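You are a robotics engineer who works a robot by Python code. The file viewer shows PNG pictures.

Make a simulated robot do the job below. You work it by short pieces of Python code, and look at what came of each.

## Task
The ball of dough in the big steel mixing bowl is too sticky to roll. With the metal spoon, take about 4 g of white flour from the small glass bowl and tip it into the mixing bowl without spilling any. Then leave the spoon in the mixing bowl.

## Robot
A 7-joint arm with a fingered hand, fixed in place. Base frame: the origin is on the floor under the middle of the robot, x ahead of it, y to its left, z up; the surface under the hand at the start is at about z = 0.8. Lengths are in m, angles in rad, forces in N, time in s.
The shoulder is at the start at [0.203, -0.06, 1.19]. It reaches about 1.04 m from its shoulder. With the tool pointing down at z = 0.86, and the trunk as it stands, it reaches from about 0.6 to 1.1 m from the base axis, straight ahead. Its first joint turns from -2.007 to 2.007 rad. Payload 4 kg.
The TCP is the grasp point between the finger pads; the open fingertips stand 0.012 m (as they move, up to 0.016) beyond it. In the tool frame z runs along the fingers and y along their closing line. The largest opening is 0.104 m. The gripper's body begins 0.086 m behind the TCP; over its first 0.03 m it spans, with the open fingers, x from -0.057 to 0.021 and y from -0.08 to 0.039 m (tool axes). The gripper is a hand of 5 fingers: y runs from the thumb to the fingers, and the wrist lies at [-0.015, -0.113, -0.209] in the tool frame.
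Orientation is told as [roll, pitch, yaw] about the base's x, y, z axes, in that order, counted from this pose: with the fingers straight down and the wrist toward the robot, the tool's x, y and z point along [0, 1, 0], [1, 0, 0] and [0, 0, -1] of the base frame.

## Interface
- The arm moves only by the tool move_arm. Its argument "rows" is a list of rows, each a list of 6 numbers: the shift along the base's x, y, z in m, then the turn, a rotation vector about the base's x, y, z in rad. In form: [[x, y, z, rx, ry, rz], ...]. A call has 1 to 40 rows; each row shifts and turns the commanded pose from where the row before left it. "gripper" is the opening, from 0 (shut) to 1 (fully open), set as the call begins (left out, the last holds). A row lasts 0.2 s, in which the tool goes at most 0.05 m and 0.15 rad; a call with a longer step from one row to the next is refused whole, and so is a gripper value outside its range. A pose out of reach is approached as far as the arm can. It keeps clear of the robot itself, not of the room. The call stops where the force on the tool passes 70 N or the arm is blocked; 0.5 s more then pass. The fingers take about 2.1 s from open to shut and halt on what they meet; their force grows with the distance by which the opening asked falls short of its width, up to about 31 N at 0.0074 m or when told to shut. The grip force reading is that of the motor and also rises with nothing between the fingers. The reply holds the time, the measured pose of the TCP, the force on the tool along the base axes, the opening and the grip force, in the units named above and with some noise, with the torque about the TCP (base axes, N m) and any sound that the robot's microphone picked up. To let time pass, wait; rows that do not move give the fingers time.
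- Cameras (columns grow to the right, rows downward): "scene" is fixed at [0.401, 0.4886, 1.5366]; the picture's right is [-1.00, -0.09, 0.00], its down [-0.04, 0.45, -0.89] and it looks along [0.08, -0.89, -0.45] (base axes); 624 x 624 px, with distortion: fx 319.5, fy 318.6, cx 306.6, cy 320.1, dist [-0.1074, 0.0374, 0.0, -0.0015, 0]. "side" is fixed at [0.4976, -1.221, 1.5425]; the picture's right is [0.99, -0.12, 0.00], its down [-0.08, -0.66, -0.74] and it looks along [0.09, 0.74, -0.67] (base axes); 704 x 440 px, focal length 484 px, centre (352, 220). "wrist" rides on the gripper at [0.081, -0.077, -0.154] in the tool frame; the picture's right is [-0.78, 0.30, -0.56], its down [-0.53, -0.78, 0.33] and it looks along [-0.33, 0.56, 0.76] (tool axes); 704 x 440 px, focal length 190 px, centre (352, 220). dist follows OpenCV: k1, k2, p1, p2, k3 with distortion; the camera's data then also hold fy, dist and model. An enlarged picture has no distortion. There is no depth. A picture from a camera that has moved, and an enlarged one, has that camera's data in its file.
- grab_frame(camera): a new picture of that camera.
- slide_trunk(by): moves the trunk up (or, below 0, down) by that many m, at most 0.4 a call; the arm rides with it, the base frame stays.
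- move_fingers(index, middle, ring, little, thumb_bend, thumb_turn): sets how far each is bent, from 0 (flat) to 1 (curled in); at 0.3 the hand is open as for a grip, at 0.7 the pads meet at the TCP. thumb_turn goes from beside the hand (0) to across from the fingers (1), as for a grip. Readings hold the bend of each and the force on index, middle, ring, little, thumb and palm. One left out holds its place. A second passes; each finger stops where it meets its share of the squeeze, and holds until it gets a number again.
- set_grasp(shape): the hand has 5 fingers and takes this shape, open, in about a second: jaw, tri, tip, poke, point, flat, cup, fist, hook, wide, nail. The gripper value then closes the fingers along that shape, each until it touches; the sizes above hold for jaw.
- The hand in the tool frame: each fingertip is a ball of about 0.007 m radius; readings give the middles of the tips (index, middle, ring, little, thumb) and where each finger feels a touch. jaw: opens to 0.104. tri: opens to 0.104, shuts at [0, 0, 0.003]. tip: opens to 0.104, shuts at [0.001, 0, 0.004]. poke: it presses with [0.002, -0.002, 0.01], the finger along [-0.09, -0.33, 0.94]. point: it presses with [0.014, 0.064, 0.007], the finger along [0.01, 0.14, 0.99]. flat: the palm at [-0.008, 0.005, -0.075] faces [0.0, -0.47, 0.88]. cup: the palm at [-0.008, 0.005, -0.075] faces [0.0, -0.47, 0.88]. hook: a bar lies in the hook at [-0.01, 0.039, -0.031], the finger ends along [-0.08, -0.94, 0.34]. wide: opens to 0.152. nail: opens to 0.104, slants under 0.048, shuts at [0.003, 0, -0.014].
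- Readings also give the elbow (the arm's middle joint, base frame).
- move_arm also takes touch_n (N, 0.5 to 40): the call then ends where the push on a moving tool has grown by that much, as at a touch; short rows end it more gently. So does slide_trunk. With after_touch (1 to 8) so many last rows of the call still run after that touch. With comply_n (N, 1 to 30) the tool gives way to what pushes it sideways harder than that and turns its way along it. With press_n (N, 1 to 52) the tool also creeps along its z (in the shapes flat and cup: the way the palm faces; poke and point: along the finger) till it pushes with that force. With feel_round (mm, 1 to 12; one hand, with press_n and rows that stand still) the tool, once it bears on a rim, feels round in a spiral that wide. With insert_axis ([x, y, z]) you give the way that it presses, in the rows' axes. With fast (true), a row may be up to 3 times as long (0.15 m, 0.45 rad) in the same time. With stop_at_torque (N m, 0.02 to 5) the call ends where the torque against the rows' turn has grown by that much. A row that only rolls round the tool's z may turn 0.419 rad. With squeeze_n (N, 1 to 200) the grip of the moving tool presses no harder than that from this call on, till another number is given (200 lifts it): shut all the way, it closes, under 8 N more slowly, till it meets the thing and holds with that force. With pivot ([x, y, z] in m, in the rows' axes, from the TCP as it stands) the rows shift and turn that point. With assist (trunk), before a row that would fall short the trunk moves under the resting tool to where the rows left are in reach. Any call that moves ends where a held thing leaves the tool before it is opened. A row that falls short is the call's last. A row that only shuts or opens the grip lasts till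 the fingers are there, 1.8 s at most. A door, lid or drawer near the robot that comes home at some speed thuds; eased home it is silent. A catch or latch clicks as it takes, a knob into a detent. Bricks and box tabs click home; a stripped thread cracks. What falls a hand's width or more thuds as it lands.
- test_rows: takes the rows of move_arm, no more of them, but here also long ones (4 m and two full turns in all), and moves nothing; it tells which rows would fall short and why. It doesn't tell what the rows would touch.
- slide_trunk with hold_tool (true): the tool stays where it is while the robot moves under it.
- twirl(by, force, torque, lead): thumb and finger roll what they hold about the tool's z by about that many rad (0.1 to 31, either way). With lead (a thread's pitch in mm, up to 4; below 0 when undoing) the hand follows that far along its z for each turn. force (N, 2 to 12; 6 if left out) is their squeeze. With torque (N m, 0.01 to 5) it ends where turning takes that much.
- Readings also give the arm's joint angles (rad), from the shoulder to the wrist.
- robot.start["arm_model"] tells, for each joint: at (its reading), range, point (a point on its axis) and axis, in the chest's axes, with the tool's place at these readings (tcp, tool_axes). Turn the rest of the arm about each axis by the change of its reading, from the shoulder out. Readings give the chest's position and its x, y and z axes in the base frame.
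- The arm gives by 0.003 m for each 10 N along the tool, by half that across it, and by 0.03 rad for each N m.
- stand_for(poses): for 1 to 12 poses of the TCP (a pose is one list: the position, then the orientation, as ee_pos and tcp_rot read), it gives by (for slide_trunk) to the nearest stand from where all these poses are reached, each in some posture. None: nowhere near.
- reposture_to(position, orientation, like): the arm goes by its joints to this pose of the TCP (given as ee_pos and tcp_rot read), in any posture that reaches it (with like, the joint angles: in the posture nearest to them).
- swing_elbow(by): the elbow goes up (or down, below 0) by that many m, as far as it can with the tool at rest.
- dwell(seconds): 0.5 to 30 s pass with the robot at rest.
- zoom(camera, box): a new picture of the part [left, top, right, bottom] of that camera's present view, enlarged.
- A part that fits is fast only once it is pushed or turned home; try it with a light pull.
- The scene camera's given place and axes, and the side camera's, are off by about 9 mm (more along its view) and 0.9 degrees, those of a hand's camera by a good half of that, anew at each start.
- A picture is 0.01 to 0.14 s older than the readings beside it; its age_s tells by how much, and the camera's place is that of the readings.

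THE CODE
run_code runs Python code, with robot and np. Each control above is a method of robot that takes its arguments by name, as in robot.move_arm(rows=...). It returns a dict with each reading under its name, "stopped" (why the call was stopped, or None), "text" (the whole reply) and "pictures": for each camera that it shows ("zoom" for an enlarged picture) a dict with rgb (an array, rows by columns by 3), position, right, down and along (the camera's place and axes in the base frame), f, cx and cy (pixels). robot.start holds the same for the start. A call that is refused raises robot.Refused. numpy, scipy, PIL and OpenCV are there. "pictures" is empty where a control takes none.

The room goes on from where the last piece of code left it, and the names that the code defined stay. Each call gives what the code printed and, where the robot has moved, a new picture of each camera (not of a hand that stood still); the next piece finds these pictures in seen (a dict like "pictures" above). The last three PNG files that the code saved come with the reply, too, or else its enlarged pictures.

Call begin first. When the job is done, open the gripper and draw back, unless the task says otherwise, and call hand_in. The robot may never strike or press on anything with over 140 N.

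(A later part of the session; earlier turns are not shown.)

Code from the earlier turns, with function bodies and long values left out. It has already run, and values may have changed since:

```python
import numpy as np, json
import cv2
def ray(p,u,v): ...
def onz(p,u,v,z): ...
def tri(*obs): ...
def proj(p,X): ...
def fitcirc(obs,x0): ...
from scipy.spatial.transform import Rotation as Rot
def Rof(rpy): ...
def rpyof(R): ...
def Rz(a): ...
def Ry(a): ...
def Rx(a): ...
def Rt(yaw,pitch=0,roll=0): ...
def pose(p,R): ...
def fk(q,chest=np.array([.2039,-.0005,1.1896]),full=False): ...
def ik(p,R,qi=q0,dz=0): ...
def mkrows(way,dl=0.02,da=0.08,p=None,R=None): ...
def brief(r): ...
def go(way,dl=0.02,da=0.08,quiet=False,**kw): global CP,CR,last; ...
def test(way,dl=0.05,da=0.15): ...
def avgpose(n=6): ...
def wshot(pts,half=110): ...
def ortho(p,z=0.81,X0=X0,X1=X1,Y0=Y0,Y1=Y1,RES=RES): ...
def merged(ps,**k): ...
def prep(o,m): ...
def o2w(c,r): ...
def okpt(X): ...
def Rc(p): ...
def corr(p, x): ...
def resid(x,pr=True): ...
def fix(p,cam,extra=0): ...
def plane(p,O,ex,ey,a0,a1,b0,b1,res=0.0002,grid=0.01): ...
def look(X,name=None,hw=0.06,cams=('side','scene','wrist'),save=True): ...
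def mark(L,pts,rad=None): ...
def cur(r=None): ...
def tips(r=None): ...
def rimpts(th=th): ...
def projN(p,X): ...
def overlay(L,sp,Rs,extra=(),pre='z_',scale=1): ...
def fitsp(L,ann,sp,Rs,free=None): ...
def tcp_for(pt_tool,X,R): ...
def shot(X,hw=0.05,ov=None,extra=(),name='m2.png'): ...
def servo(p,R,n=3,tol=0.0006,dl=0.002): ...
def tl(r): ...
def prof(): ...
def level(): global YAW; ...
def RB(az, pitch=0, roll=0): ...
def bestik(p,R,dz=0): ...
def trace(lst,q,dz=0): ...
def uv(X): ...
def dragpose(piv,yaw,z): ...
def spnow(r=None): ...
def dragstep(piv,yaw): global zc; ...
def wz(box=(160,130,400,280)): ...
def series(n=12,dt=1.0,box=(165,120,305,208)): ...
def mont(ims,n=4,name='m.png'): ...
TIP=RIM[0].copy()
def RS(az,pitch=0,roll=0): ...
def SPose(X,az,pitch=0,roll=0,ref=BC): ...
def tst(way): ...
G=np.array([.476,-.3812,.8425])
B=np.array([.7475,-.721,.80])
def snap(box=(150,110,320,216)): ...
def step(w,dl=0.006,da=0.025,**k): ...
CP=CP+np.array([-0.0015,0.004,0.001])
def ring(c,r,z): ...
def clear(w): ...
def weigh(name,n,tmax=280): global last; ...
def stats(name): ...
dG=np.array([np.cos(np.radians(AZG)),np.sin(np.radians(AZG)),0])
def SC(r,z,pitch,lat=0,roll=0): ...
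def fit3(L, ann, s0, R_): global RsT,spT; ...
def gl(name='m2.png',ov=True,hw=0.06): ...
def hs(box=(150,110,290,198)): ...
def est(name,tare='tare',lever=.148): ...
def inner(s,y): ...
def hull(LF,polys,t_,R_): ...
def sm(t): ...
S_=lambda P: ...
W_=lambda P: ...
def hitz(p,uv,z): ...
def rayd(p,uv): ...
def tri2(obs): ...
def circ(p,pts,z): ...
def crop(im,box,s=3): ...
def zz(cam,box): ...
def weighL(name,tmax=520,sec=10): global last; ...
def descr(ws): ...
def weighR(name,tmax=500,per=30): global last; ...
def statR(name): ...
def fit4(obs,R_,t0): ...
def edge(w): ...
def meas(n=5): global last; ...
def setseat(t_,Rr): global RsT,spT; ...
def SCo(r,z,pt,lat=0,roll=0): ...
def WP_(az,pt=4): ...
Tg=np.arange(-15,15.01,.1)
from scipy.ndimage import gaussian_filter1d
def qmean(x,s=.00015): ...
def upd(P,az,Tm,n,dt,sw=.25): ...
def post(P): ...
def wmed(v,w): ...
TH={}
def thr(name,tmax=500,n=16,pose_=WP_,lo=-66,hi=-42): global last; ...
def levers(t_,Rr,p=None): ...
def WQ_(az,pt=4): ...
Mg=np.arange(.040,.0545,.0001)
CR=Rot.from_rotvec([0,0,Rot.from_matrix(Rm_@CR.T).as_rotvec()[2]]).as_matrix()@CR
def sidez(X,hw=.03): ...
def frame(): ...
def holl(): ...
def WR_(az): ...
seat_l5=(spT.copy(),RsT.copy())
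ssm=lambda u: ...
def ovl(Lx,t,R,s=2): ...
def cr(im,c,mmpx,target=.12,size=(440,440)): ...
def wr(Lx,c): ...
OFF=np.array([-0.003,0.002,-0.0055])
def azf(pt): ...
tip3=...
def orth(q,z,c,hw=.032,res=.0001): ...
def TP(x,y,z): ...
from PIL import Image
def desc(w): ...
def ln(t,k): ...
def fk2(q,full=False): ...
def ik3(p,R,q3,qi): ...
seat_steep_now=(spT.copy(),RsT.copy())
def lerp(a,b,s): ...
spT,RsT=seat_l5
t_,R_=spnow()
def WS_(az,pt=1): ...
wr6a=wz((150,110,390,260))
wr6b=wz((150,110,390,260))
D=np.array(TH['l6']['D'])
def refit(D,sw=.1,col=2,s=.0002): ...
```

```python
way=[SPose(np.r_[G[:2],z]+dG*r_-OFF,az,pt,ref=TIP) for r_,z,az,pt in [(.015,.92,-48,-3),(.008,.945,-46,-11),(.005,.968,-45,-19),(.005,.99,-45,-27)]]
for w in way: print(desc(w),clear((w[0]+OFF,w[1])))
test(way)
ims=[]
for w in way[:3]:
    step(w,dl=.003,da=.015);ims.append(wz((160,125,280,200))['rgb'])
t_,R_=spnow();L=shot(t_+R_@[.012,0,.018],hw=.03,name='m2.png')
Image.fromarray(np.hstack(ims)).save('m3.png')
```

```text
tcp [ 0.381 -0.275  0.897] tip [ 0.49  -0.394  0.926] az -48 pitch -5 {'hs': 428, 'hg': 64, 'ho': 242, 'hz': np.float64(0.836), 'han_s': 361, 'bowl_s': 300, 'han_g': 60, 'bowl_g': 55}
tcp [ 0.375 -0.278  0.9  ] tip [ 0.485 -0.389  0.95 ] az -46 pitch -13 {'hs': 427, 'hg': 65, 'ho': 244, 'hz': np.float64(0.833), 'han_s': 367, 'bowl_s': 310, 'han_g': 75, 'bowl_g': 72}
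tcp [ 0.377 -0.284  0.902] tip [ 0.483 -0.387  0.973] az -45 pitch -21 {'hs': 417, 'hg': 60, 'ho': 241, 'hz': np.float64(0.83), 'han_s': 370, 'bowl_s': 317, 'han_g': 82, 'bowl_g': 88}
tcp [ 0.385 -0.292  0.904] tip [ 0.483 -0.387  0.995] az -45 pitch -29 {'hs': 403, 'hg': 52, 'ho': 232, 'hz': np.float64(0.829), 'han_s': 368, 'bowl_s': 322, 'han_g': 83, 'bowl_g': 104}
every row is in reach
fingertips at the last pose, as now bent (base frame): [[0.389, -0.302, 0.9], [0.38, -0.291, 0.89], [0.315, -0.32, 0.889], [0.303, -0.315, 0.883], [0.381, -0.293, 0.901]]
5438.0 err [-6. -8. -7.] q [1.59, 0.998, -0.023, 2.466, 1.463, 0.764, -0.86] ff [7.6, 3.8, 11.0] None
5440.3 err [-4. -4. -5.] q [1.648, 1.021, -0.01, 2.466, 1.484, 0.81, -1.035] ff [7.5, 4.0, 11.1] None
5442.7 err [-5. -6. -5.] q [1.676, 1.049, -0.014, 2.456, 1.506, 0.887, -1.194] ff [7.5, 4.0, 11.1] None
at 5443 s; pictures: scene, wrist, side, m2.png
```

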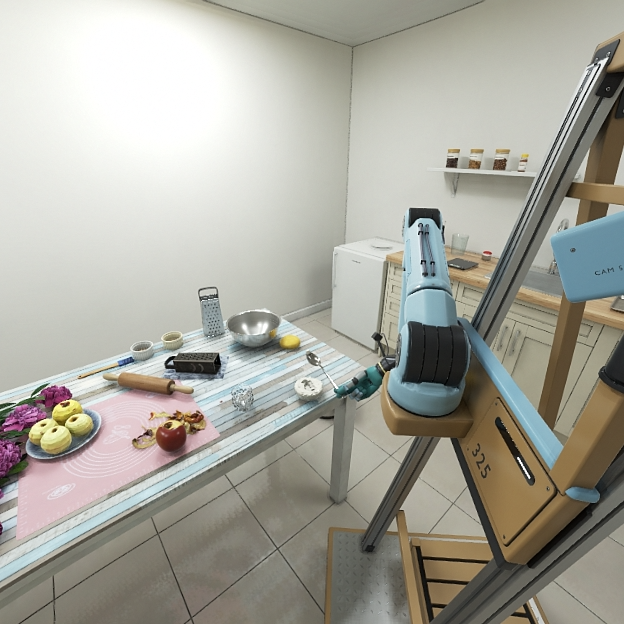

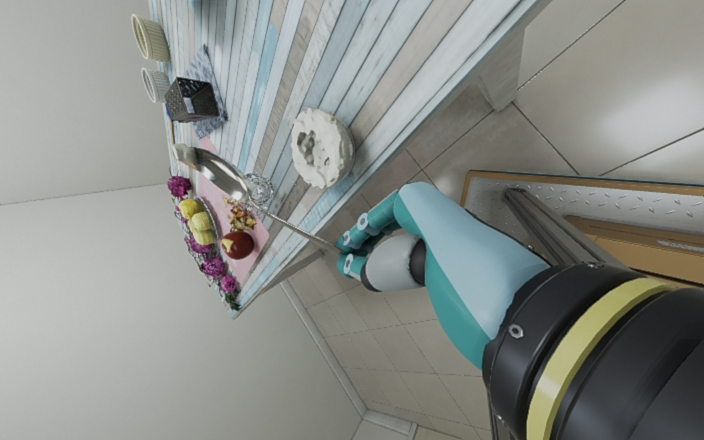

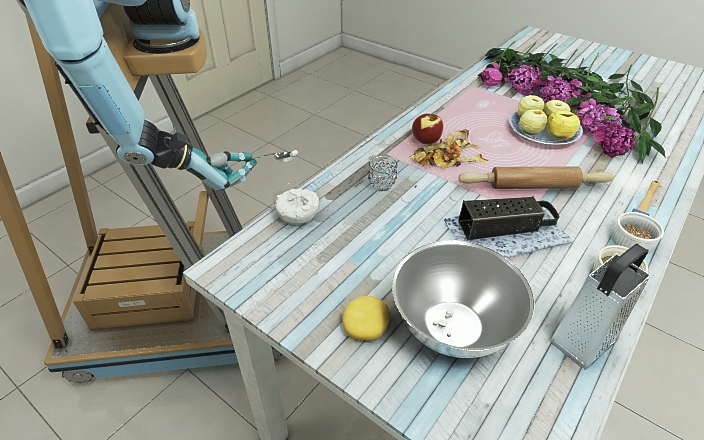

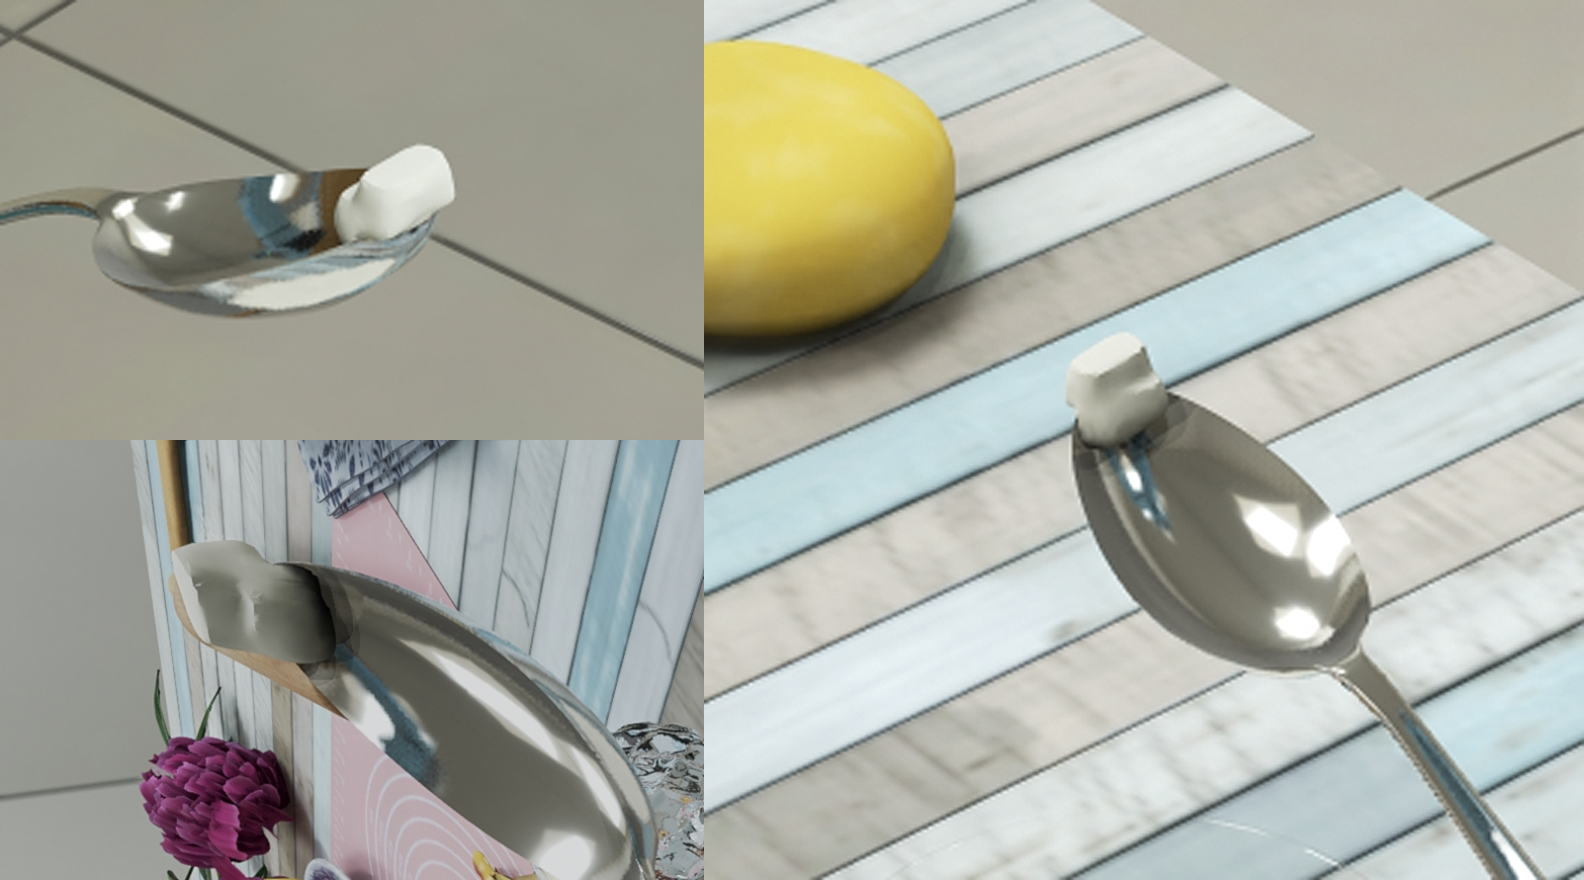

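```python
pm,Rm=meas(4);OFF=pm-CP;dRo=Rm@CR.T;print(OFF,np.degrees(Rot.from_matrix(dRo).as_rotvec()))
# rebase: commanded := measured
CP,CR=pm,Rm;OFF=np.zeros(3)
def smooth(s): return s*s*(3-2*s)
tip0=CP+CR@(spT+RsT@TIP);print(desc((CP,CR)))
up4=[SPose(tip0+[0,0,.055*smooth(s)],-42.5,-18,ref=TIP) for s in np.linspace(0,1,12)[1:]]
ta=tip0+[0,0,.055];tb=np.array([B[0]+.012,B[1]-.003,1.04])
carry4=[SPose(ta+(tb-ta)*smooth(s),-42.5+(-92+42.5)*smooth(s),-18,ref=TIP) for s in np.linspace(0,1,61)[1:]]
tip4=[SPose(np.array([B[0]+x,B[1]+y,z]),az,pt,ref=TIP) for x,y,z,az,pt in [(.014,-.005,1.005,-92,-6),(.016,-.008,.975,-92,4),(.018,-.008,.945,-92,15),(.02,-.008,.915,-92,27),(.02,-.006,.885,-93,40),(.02,-.003,.86,-96,52),(.02,0,.845,-103,63)]]
for w in up4[::5]+carry4[9::10]+tip4: print(desc(w),clear(w))
test(up4[::5]+carry4[4::5]+tip4)
```

```text
[-0.0048 -0.0065 -0.0053] [0.409  1.3028 2.3458]
tcp [ 0.373 -0.29   0.896] tip [ 0.483 -0.389  0.965] az -42 pitch -20
tcp [ 0.373 -0.29   0.897] tip [ 0.483 -0.389  0.966] az -42 pitch -20 {'hs': 410, 'hg': 56, 'ho': 242, 'hz': np.float64(0.832), 'han_s': 363, 'bowl_s': 310, 'han_g': 80, 'bowl_g': 88}
tcp [ 0.373 -0.29   0.927] tip [ 0.483 -0.389  0.996] az -42 pitch -20 {'hs': 410, 'hg': 74, 'ho': 244, 'hz': np.float64(0.861), 'han_s': 368, 'bowl_s': 318, 'han_g': 105, 'bowl_g': 118}
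tcp [ 0.373 -0.29   0.951] tip [ 0.483 -0.389  1.02 ] az -42 pitch -20 {'hs': 411, 'hg': 92, 'ho': 249, 'hz': np.float64(0.885), 'han_s': 374, 'bowl_s': 326, 'han_g': 125, 'bowl_g': 141}
tcp [ 0.4   -0.308  0.952] tip [ 0.504 -0.414  1.021] az -46 pitch -20 {'hs': 382, 'hg': 76, 'ho': 226, 'hz': np.float64(0.887), 'han_s': 344, 'bowl_s': 297, 'han_g': 112, 'bowl_g': 146}
tcp [ 0.469 -0.355  0.956] tip [ 0.555 -0.476  1.025] az -55 pitch -20 {'hs': 307, 'hg': 34, 'ho': 178, 'hz': np.float64(0.89), 'han_s': 270, 'bowl_s': 227, 'han_g': 95, 'bowl_g': 147}
tcp [ 0.563 -0.42   0.961] tip [ 0.621 -0.557  1.03 ] az -67 pitch -20 {'hs': 202, 'hg': 39, 'ho': 135, 'hz': np.float64(0.895), 'han_s': 180, 'bowl_s': 150, 'han_g': 104, 'bowl_g': 195}
tcp [ 0.659 -0.492  0.966] tip [ 0.688 -0.637  1.035] az -79 pitch -20 {'hs': 103, 'hg': 70, 'ho': 133, 'hz': np.float64(0.9), 'han_s': 120, 'bowl_s': 110, 'han_g': 179, 'bowl_g': 278}
tcp [ 0.733 -0.551  0.969] tip [ 0.739 -0.699  1.039] az -88 pitch -20 {'hs': 51, 'hg': 138, 'ho': 143, 'hz': np.float64(0.904), 'han_s': 86, 'bowl_s': 124, 'han_g': 264, 'bowl_g': 352}
tcp [ 0.763 -0.575  0.971] tip [ 0.76  -0.724  1.04 ] az -92 pitch -20 {'hs': 36, 'hg': 168, 'ho': 140, 'hz': np.float64(0.905), 'han_s': 77, 'bowl_s': 135, 'han_g': 301, 'bowl_g': 384}
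tcp [ 0.766 -0.566  0.968] tip [ 0.762 -0.726  1.005] az -92 pitch -8 {'hs': 38, 'hg': 165, 'ho': 142, 'hz': np.float64(0.91), 'han_s': 76, 'bowl_s': 114, 'han_g': 299, 'bowl_g': 375}
tcp [ 0.768 -0.565  0.967] tip [ 0.764 -0.729  0.975] az -92 pitch 2 {'hs': 34, 'hg': 166, 'ho': 142, 'hz': np.float64(0.917), 'han_s': 71, 'bowl_s': 98, 'han_g': 301, 'bowl_g': 371}
tcp [ 0.77  -0.567  0.968] tip [ 0.766 -0.729  0.945] az -92 pitch 13 {'hs': 33, 'hg': 173, 'ho': 143, 'hz': np.float64(0.929), 'han_s': 66, 'bowl_s': 82, 'han_g': 306, 'bowl_g': 367}
tcp [ 0.771 -0.575  0.971] tip [ 0.768 -0.729  0.915] az -92 pitch 25 {'hs': 32, 'hg': 187, 'ho': 142, 'hz': np.float64(0.93), 'han_s': 62, 'bowl_s': 71, 'han_g': 315, 'bowl_g': 366}
tcp [ 0.773 -0.59   0.974] tip [ 0.768 -0.727  0.885] az -93 pitch 38 {'hs': 32, 'hg': 207, 'ho': 140, 'hz': np.float64(0.931), 'han_s': 59, 'bowl_s': 64, 'han_g': 327, 'bowl_g': 366}
tcp [ 0.778 -0.609  0.976] tip [ 0.768 -0.724  0.86 ] az -96 pitch 50 {'hs': 32, 'hg': 229, 'ho': 138, 'hz': np.float64(0.933), 'han_s': 59, 'bowl_s': 56, 'han_g': 344, 'bowl_g': 366}
tcp [ 0.787 -0.632  0.981] tip [ 0.768 -0.721  0.845] az -103 pitch 61 {'hs': 40, 'hg': 247, 'ho': 121, 'hz': np.float64(0.94), 'han_s': 64, 'bowl_s': 40, 'han_g': 365, 'bowl_g': 368}
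every row is in reach
fingertips at the last pose, as now bent (base frame): [[0.788, -0.635, 0.97], [0.793, -0.625, 0.985], [0.73, -0.608, 1.013], [0.727, -0.601, 1.024], [0.79, -0.636, 0.983]]
at 5445 s; pictures: scene, wrist, side
```

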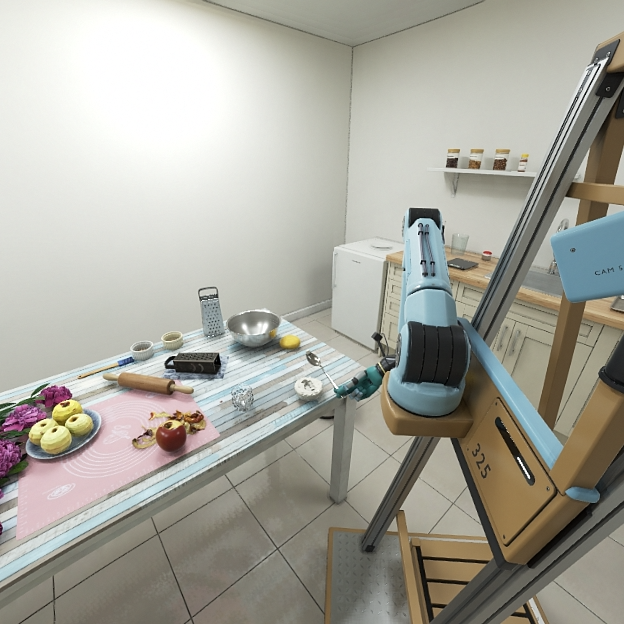

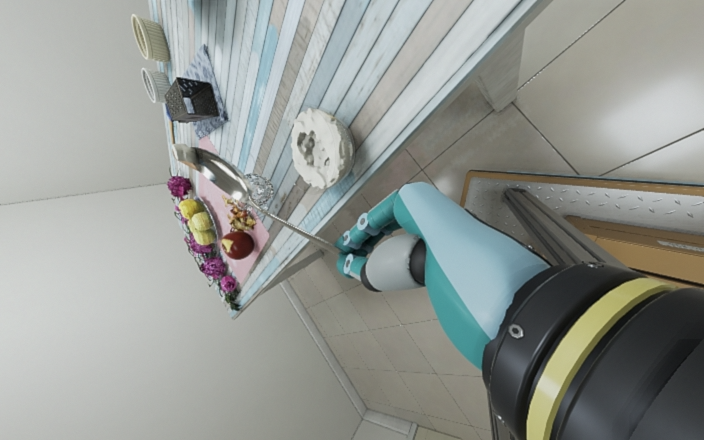

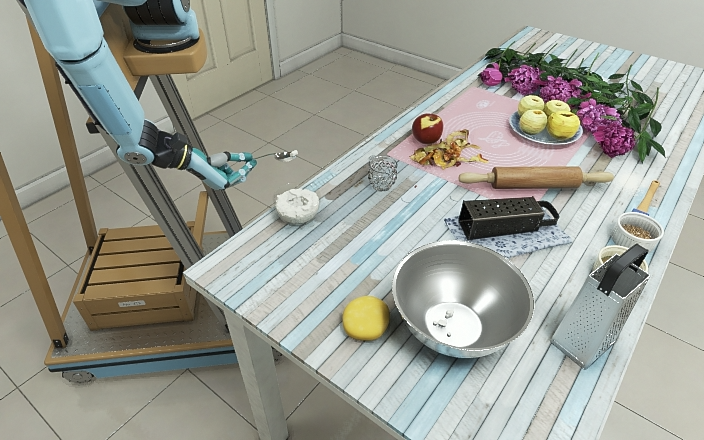

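```python
def cpose(u): return SPose(ta+(tb-ta)*u,-42.5+(-92+42.5)*u,-18,ref=TIP)
ims=[]
r=go(up4,dl=1,da=1,quiet=True);ims.append(wz((160,125,280,200))['rgb'])
for a,b in ((0,.5),(.5,1)):
    way=[cpose(a+(b-a)*smooth(s)) for s in np.linspace(0,1,41)[1:]]
    r=step(way,dl=1,da=1);ims.append(wz((160,125,280,200))['rgb'])
    if r['stopped'] or r['finger forces'][4]<6: break
Image.fromarray(np.hstack(ims)).save('m3.png')
```

```text
5455.6 err [-0.  0. -2.] q [1.372, 0.871, 0.239, 2.351, 2.246, 0.85, -0.941] ff [7.3, 3.2, 10.3] None
5464.1 err [ 1.  0. -0.] q [0.738, 0.955, -0.093, 1.792, 2.827, 0.595, -0.508] ff [7.2, 3.2, 10.1] None
at 5464 s; pictures: scene, wrist, side
```

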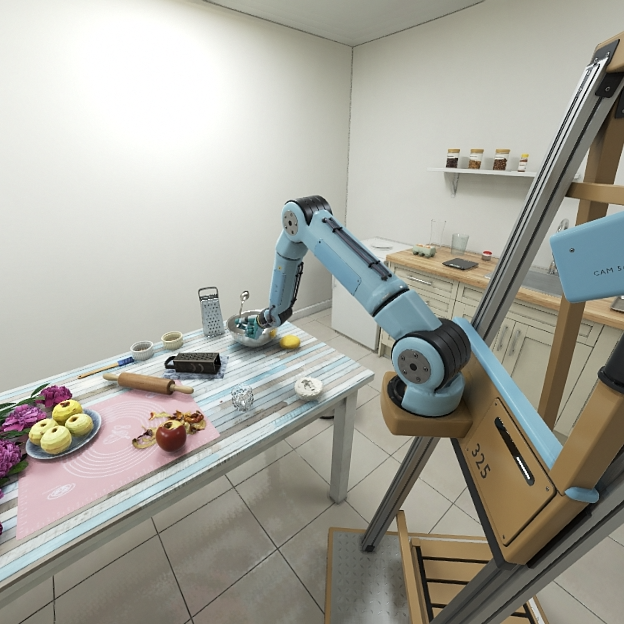

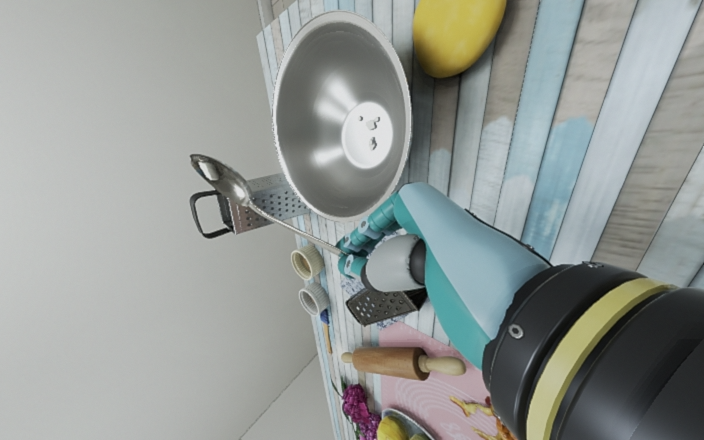

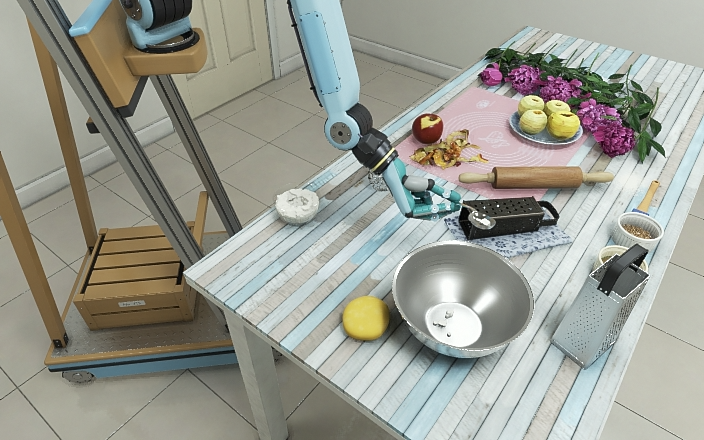

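```python
Image.fromarray(np.vstack([cv2.resize(i,(528,330)) for i in ims])).save('m4.png')
t_,R_=spnow();L=shot(t_+R_@[.03,0,.012],hw=.04,name='m2.png')
```

```text
at 5464 s; pictures: m4.png, m2.png
```

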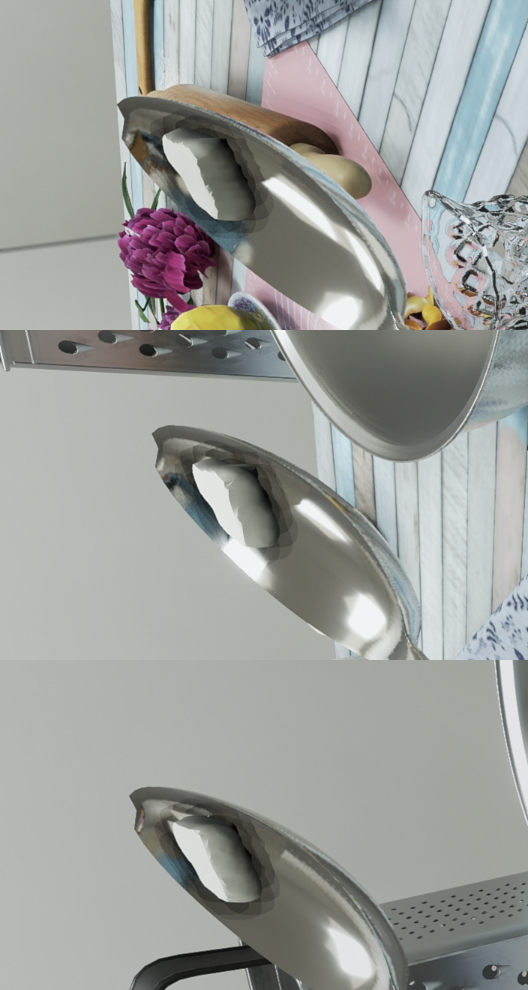

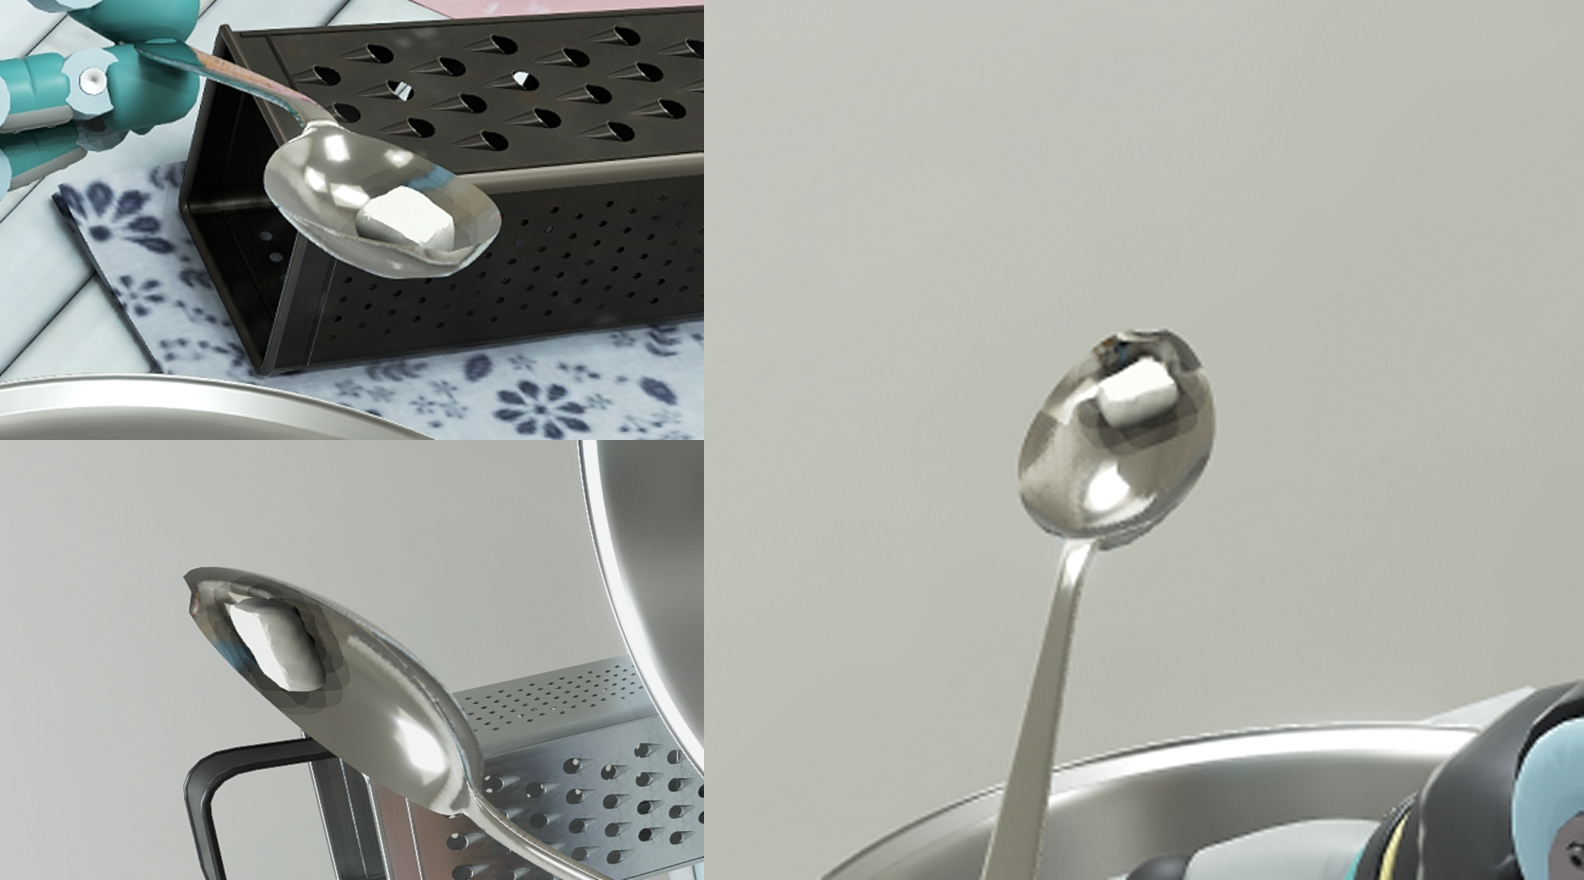

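```python
p,R=cur();Lp=look(p+R@[-.005,0,.003],hw=.03,save=False)
obs=[(L['side'],dict(rim=[(265,180),(278,150),(400,152),(460,175),(500,215),(310,222),(400,246)],neck=(320,124))),
     (L['wrist'],dict(tip=W_([(188,592)])[0],rim=W_([(230,682),(330,765),(420,803),(300,592),(400,665)]))),
     (L['scene'],dict(tip=S_([(1148,331)])[0],rim=S_([(1018,470),(1045,400),(1215,420),(1190,490),(1050,533)]),han=S_([(990,850),(1040,850)]))),]
t2,R2=fit4(obs,R_,t_);setseat(t2,R2)
o=overlay(L,t2,R2,pre=None);Image.fromarray(np.hstack([np.vstack([o['side'],o['wrist']]),cv2.resize(o['scene'],(880,880))])).save('m2.png')
o=overlay(Lp,t2,R2,pre=None);Image.fromarray(np.hstack([np.vstack([o['side'],o['wrist']]),cv2.resize(o['scene'],(880,880))])).save('m4.png')
print(desc((CP,CR)))
```

```text
rms 0.71
[0.1579 0.0258 0.0277] [[-0.981, 0.12, 0.151], [-0.13, 0.167, -0.977], [-0.143, -0.979, -0.148]]
az,pitch,roll [-90.5 -22.7   1.1]
index [152.9   1.8   6.3]
middle [169.9  -0.1   5.2]
thumb [162.1   1.    7. ]
tcp [ 0.763 -0.575  0.971] tip [ 0.765 -0.72   1.045] az -91 pitch -25
at 5464 s; pictures: m2.png, m4.png
```

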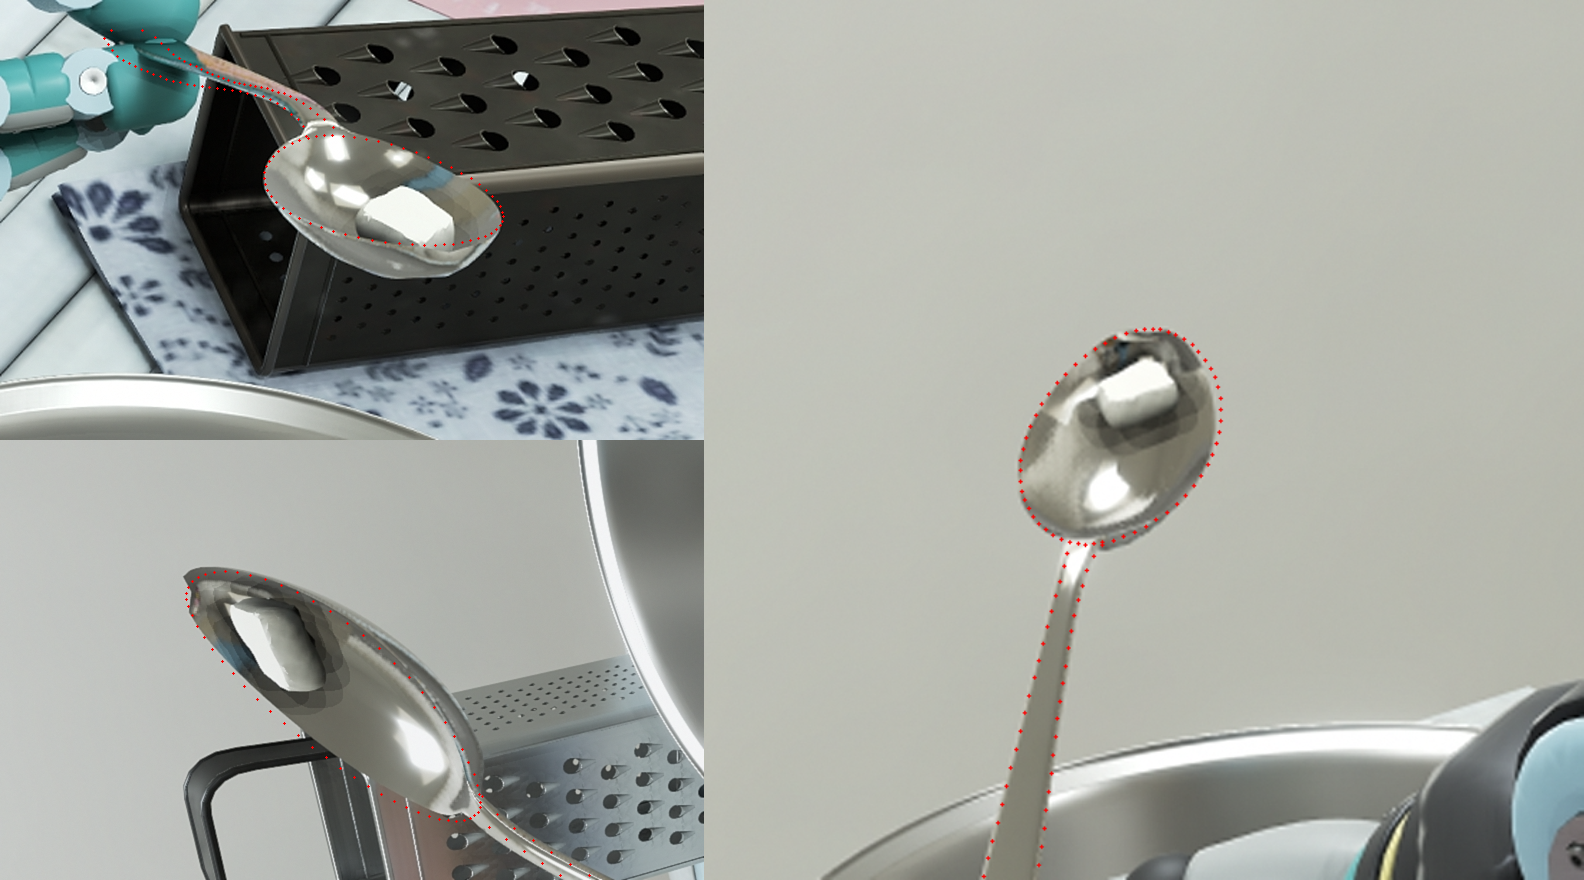

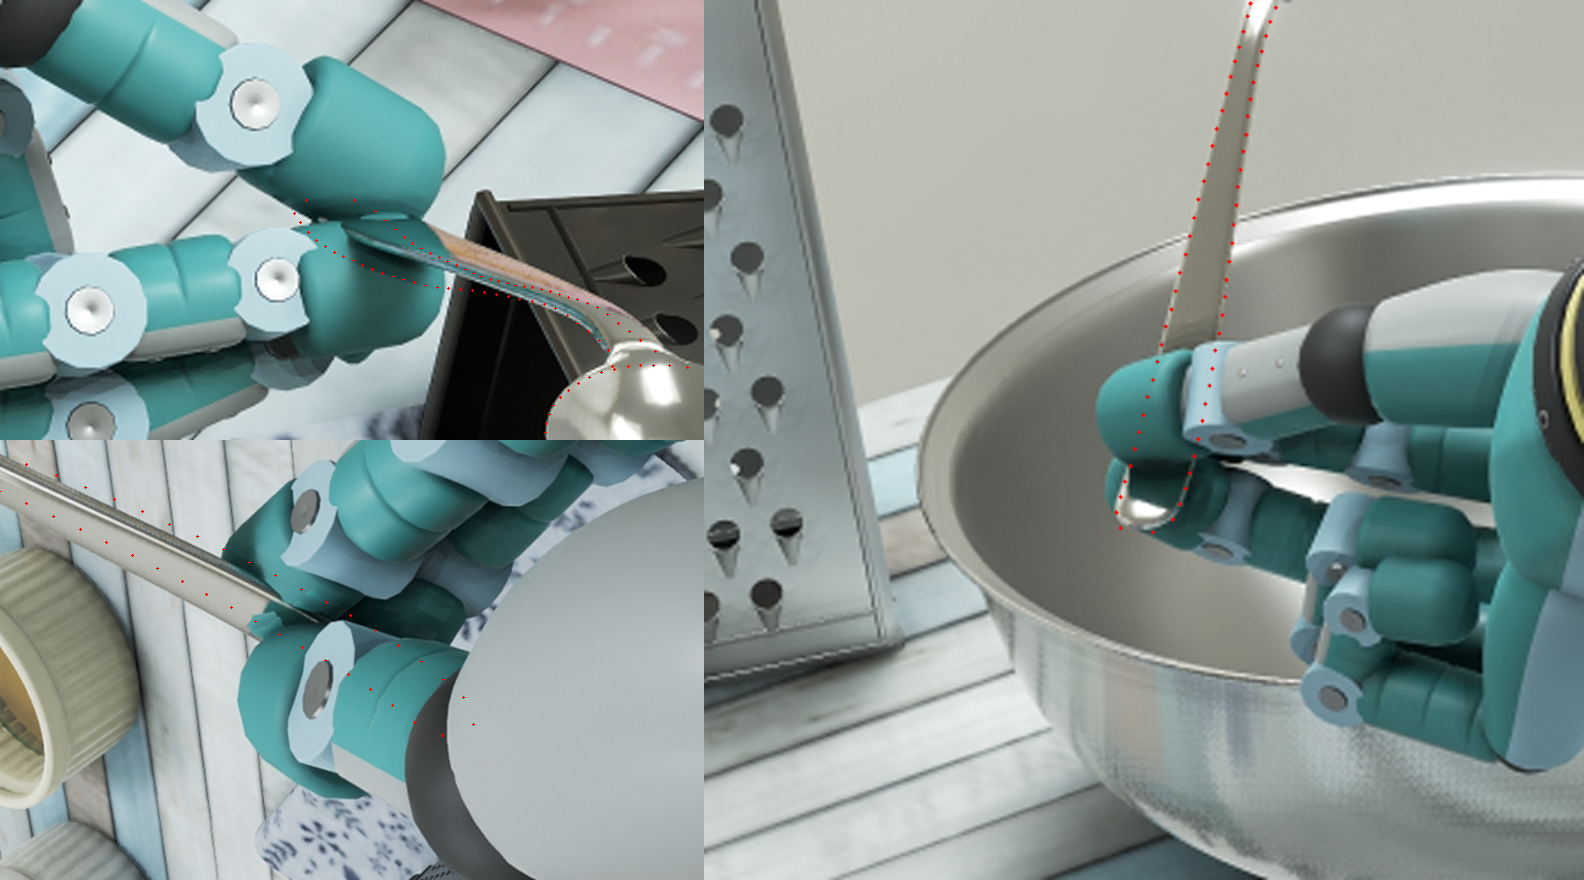

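```python
spT,RsT=seat_l5
ims=[]
for w in tip4:
    r=step(w,dl=.005,da=.02);ims.append(snap())
    if r['stopped'] or r['finger forces'][4]<6: break
while len(ims)%4: ims.append(ims[-1]*0)
Image.fromarray(np.vstack([np.hstack(ims[i:i+4]) for i in range(0,len(ims),4)])).save('m4.png')
t_,R_=spnow();L=shot(t_+R_@[.01,0,.012],hw=.06,ov=(t_,R_),name='m2.png')
```

```text
5466.8 err [ 0. -2. -1.] q [0.897, 0.934, 0.096, 1.765, 2.613, 0.426, -0.311] ff [7.0, 3.5, 10.1] None
5469.1 err [ 0. -0. -1.] q [1.107, 0.967, 0.36, 1.71, 2.377, 0.23, -0.143] ff [7.2, 3.6, 10.2] None
5471.6 err [ 1. -0. -2.] q [1.393, 1.131, 0.784, 1.632, 2.204, -0.082, -0.12] ff [7.1, 3.5, 10.3] None
5474.3 err [ 1. -1. -3.] q [1.529, 1.325, 1.073, 1.511, 2.293, -0.394, -0.267] ff [7.0, 3.5, 10.3] None
5477.2 err [ 1. -0. -0.] q [1.553, 1.456, 1.227, 1.351, 2.431, -0.641, -0.349] ff [6.8, 3.6, 10.1] None
5480.1 err [ 0.  1. -1.] q [1.536, 1.531, 1.321, 1.197, 2.536, -0.813, -0.328] ff [6.6, 3.9, 10.1] None
5482.9 err [-0. -1. -2.] q [1.52, 1.644, 1.466, 1.086, 2.482, -0.883, -0.178] ff [6.4, 4.1, 10.2] None
at 5483 s; pictures: scene, wrist, side, m4.png, m2.png
```

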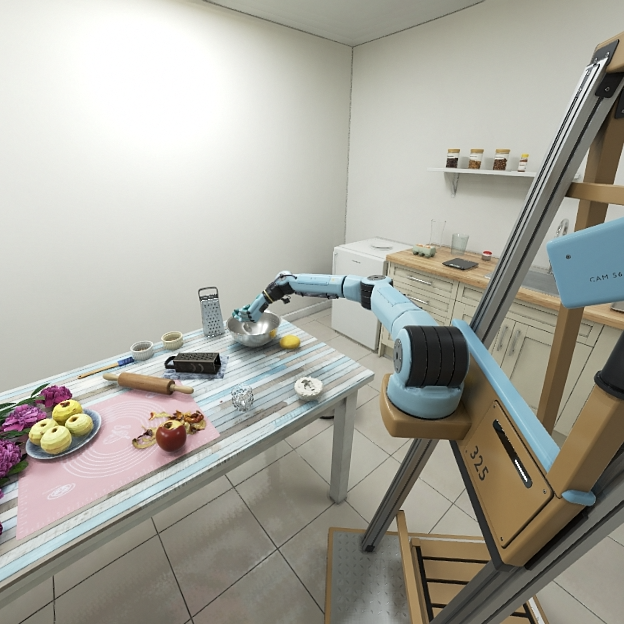

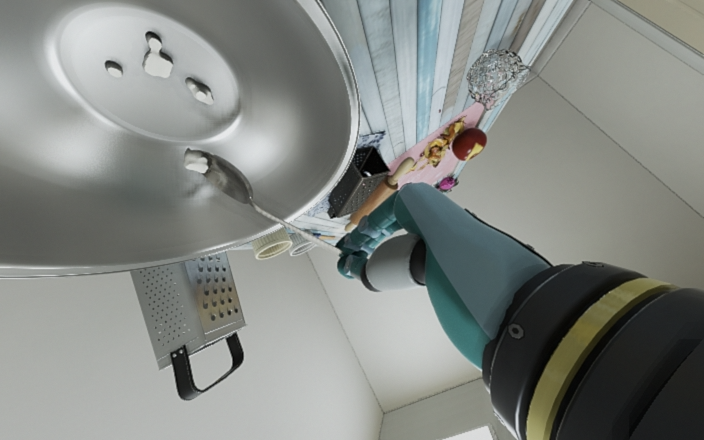

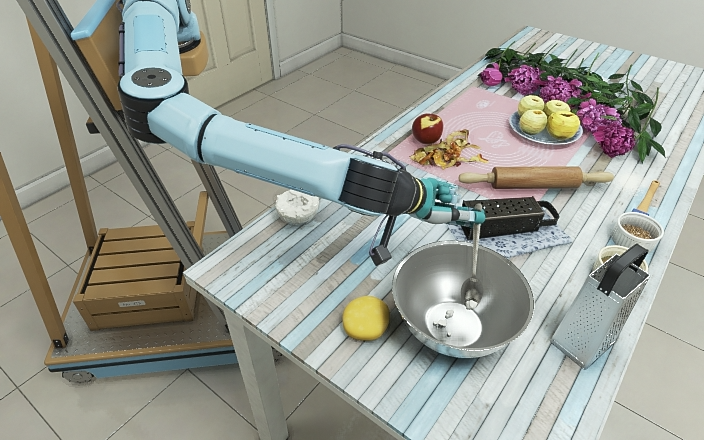

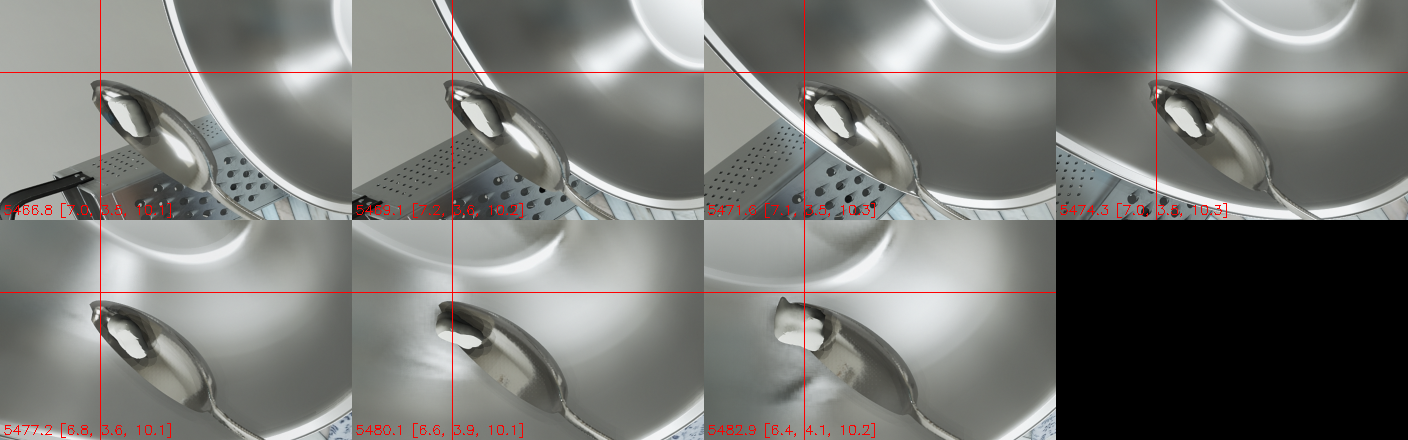

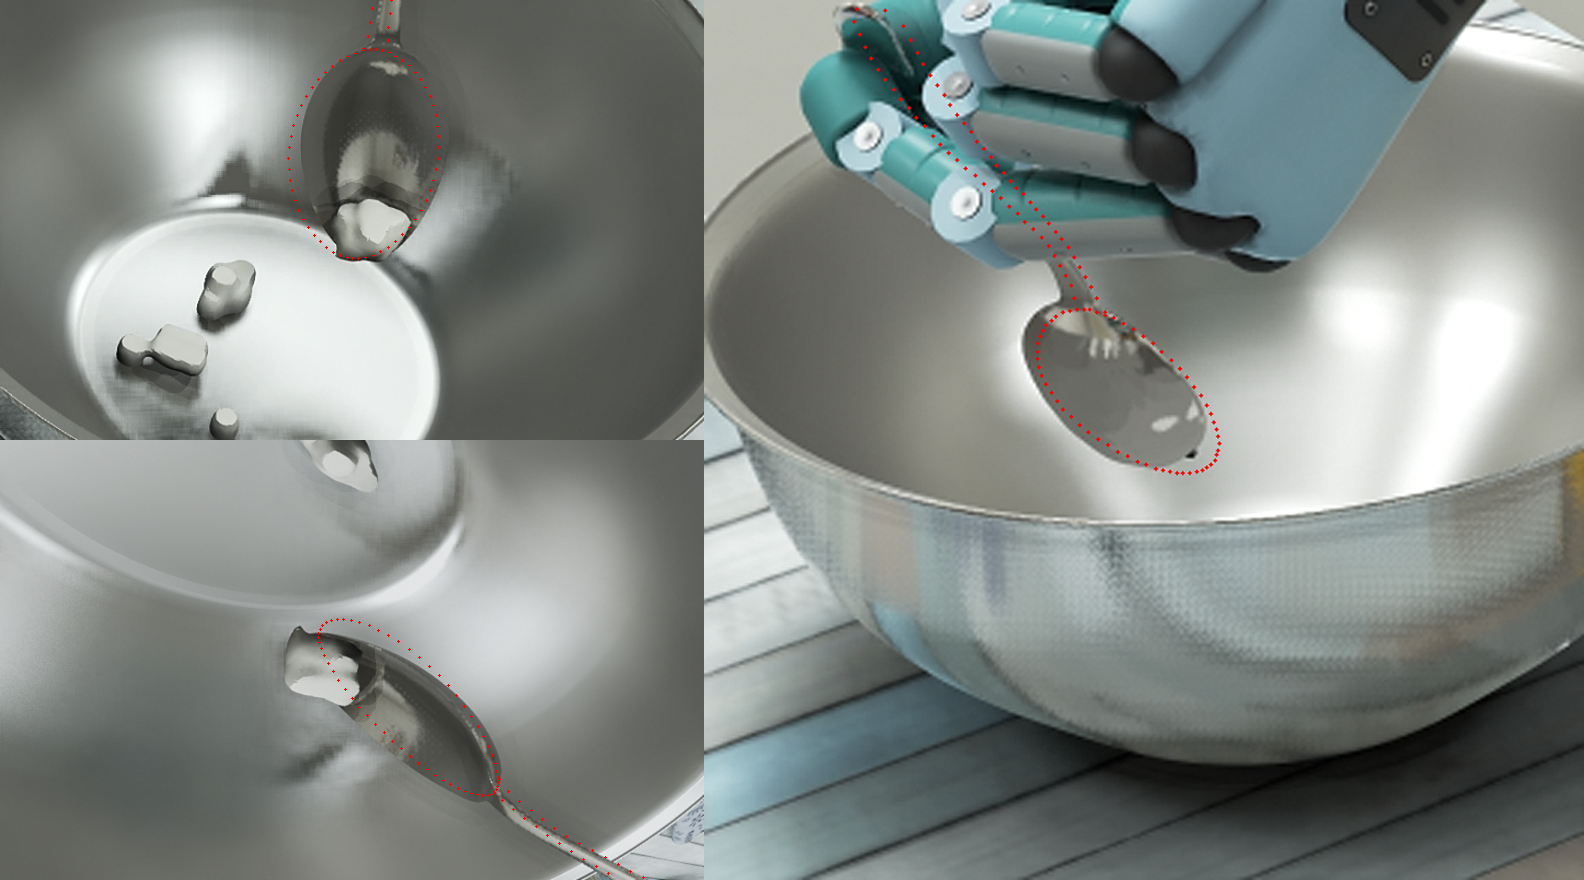

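```python
spT,RsT=seat_steep_now
def TPo(X,R): return (np.array(X)-R@(spT+RsT@TIP),R)
tip5=[TPo(B+[.018,0,.04],tip3[7][1]),TPo(B+[.017,0,.036],tip3[8][1]),TPo(B+[.016,0,.034],tip3[9][1])]
for w in tip5: print(desc(w),clear(w))
test(tip5)
ims=[]
for w in tip5[:2]:
    r=step(w,dl=.004,da=.02);ims.append(snap())
last=robot.dwell(seconds=1);ims.append(snap())
Image.fromarray(np.hstack(ims)).save('m4.png')
L=shot(B+[0,0,.015],hw=.05,name='m2.png')
```

```text
tcp [ 0.793 -0.657  0.988] tip [ 0.766 -0.721  0.84 ] az -117 pitch 67 {'hs': 48, 'hg': 264, 'ho': 97, 'hz': np.float64(0.948), 'han_s': 69, 'bowl_s': 36, 'han_g': 383, 'bowl_g': 372}
tcp [ 0.789 -0.679  0.992] tip [ 0.765 -0.721  0.836] az -126 pitch 75 {'hs': 38, 'hg': 274, 'ho': 84, 'hz': np.float64(0.936), 'han_s': 76, 'bowl_s': 32, 'han_g': 389, 'bowl_g': 373}
tcp [ 0.78  -0.7    0.996] tip [ 0.764 -0.721  0.834] az -142 pitch 83 {'hs': 29, 'hg': 283, 'ho': 72, 'hz': np.float64(0.923), 'han_s': 80, 'bowl_s': 30, 'han_g': 392, 'bowl_g': 374}
every row is in reach
fingertips at the last pose, as now bent (base frame): [[0.784, -0.7, 0.986], [0.786, -0.698, 1.003], [0.722, -0.681, 1.028], [0.718, -0.679, 1.041], [0.782, -0.707, 0.995]]
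5487.1 err [ 1.  0. -1.] q [1.47, 1.759, 1.663, 0.909, 2.478, -1.009, -0.066] ff [5.7, 4.5, 10.1] None
5489.3 err [-1. -0. -3.] q [1.463, 1.812, 1.766, 0.848, 2.47, -1.023, 0.003] ff [5.3, 4.7, 10.0] None
at 5490 s; pictures: scene, wrist, side, m4.png, m2.png
```

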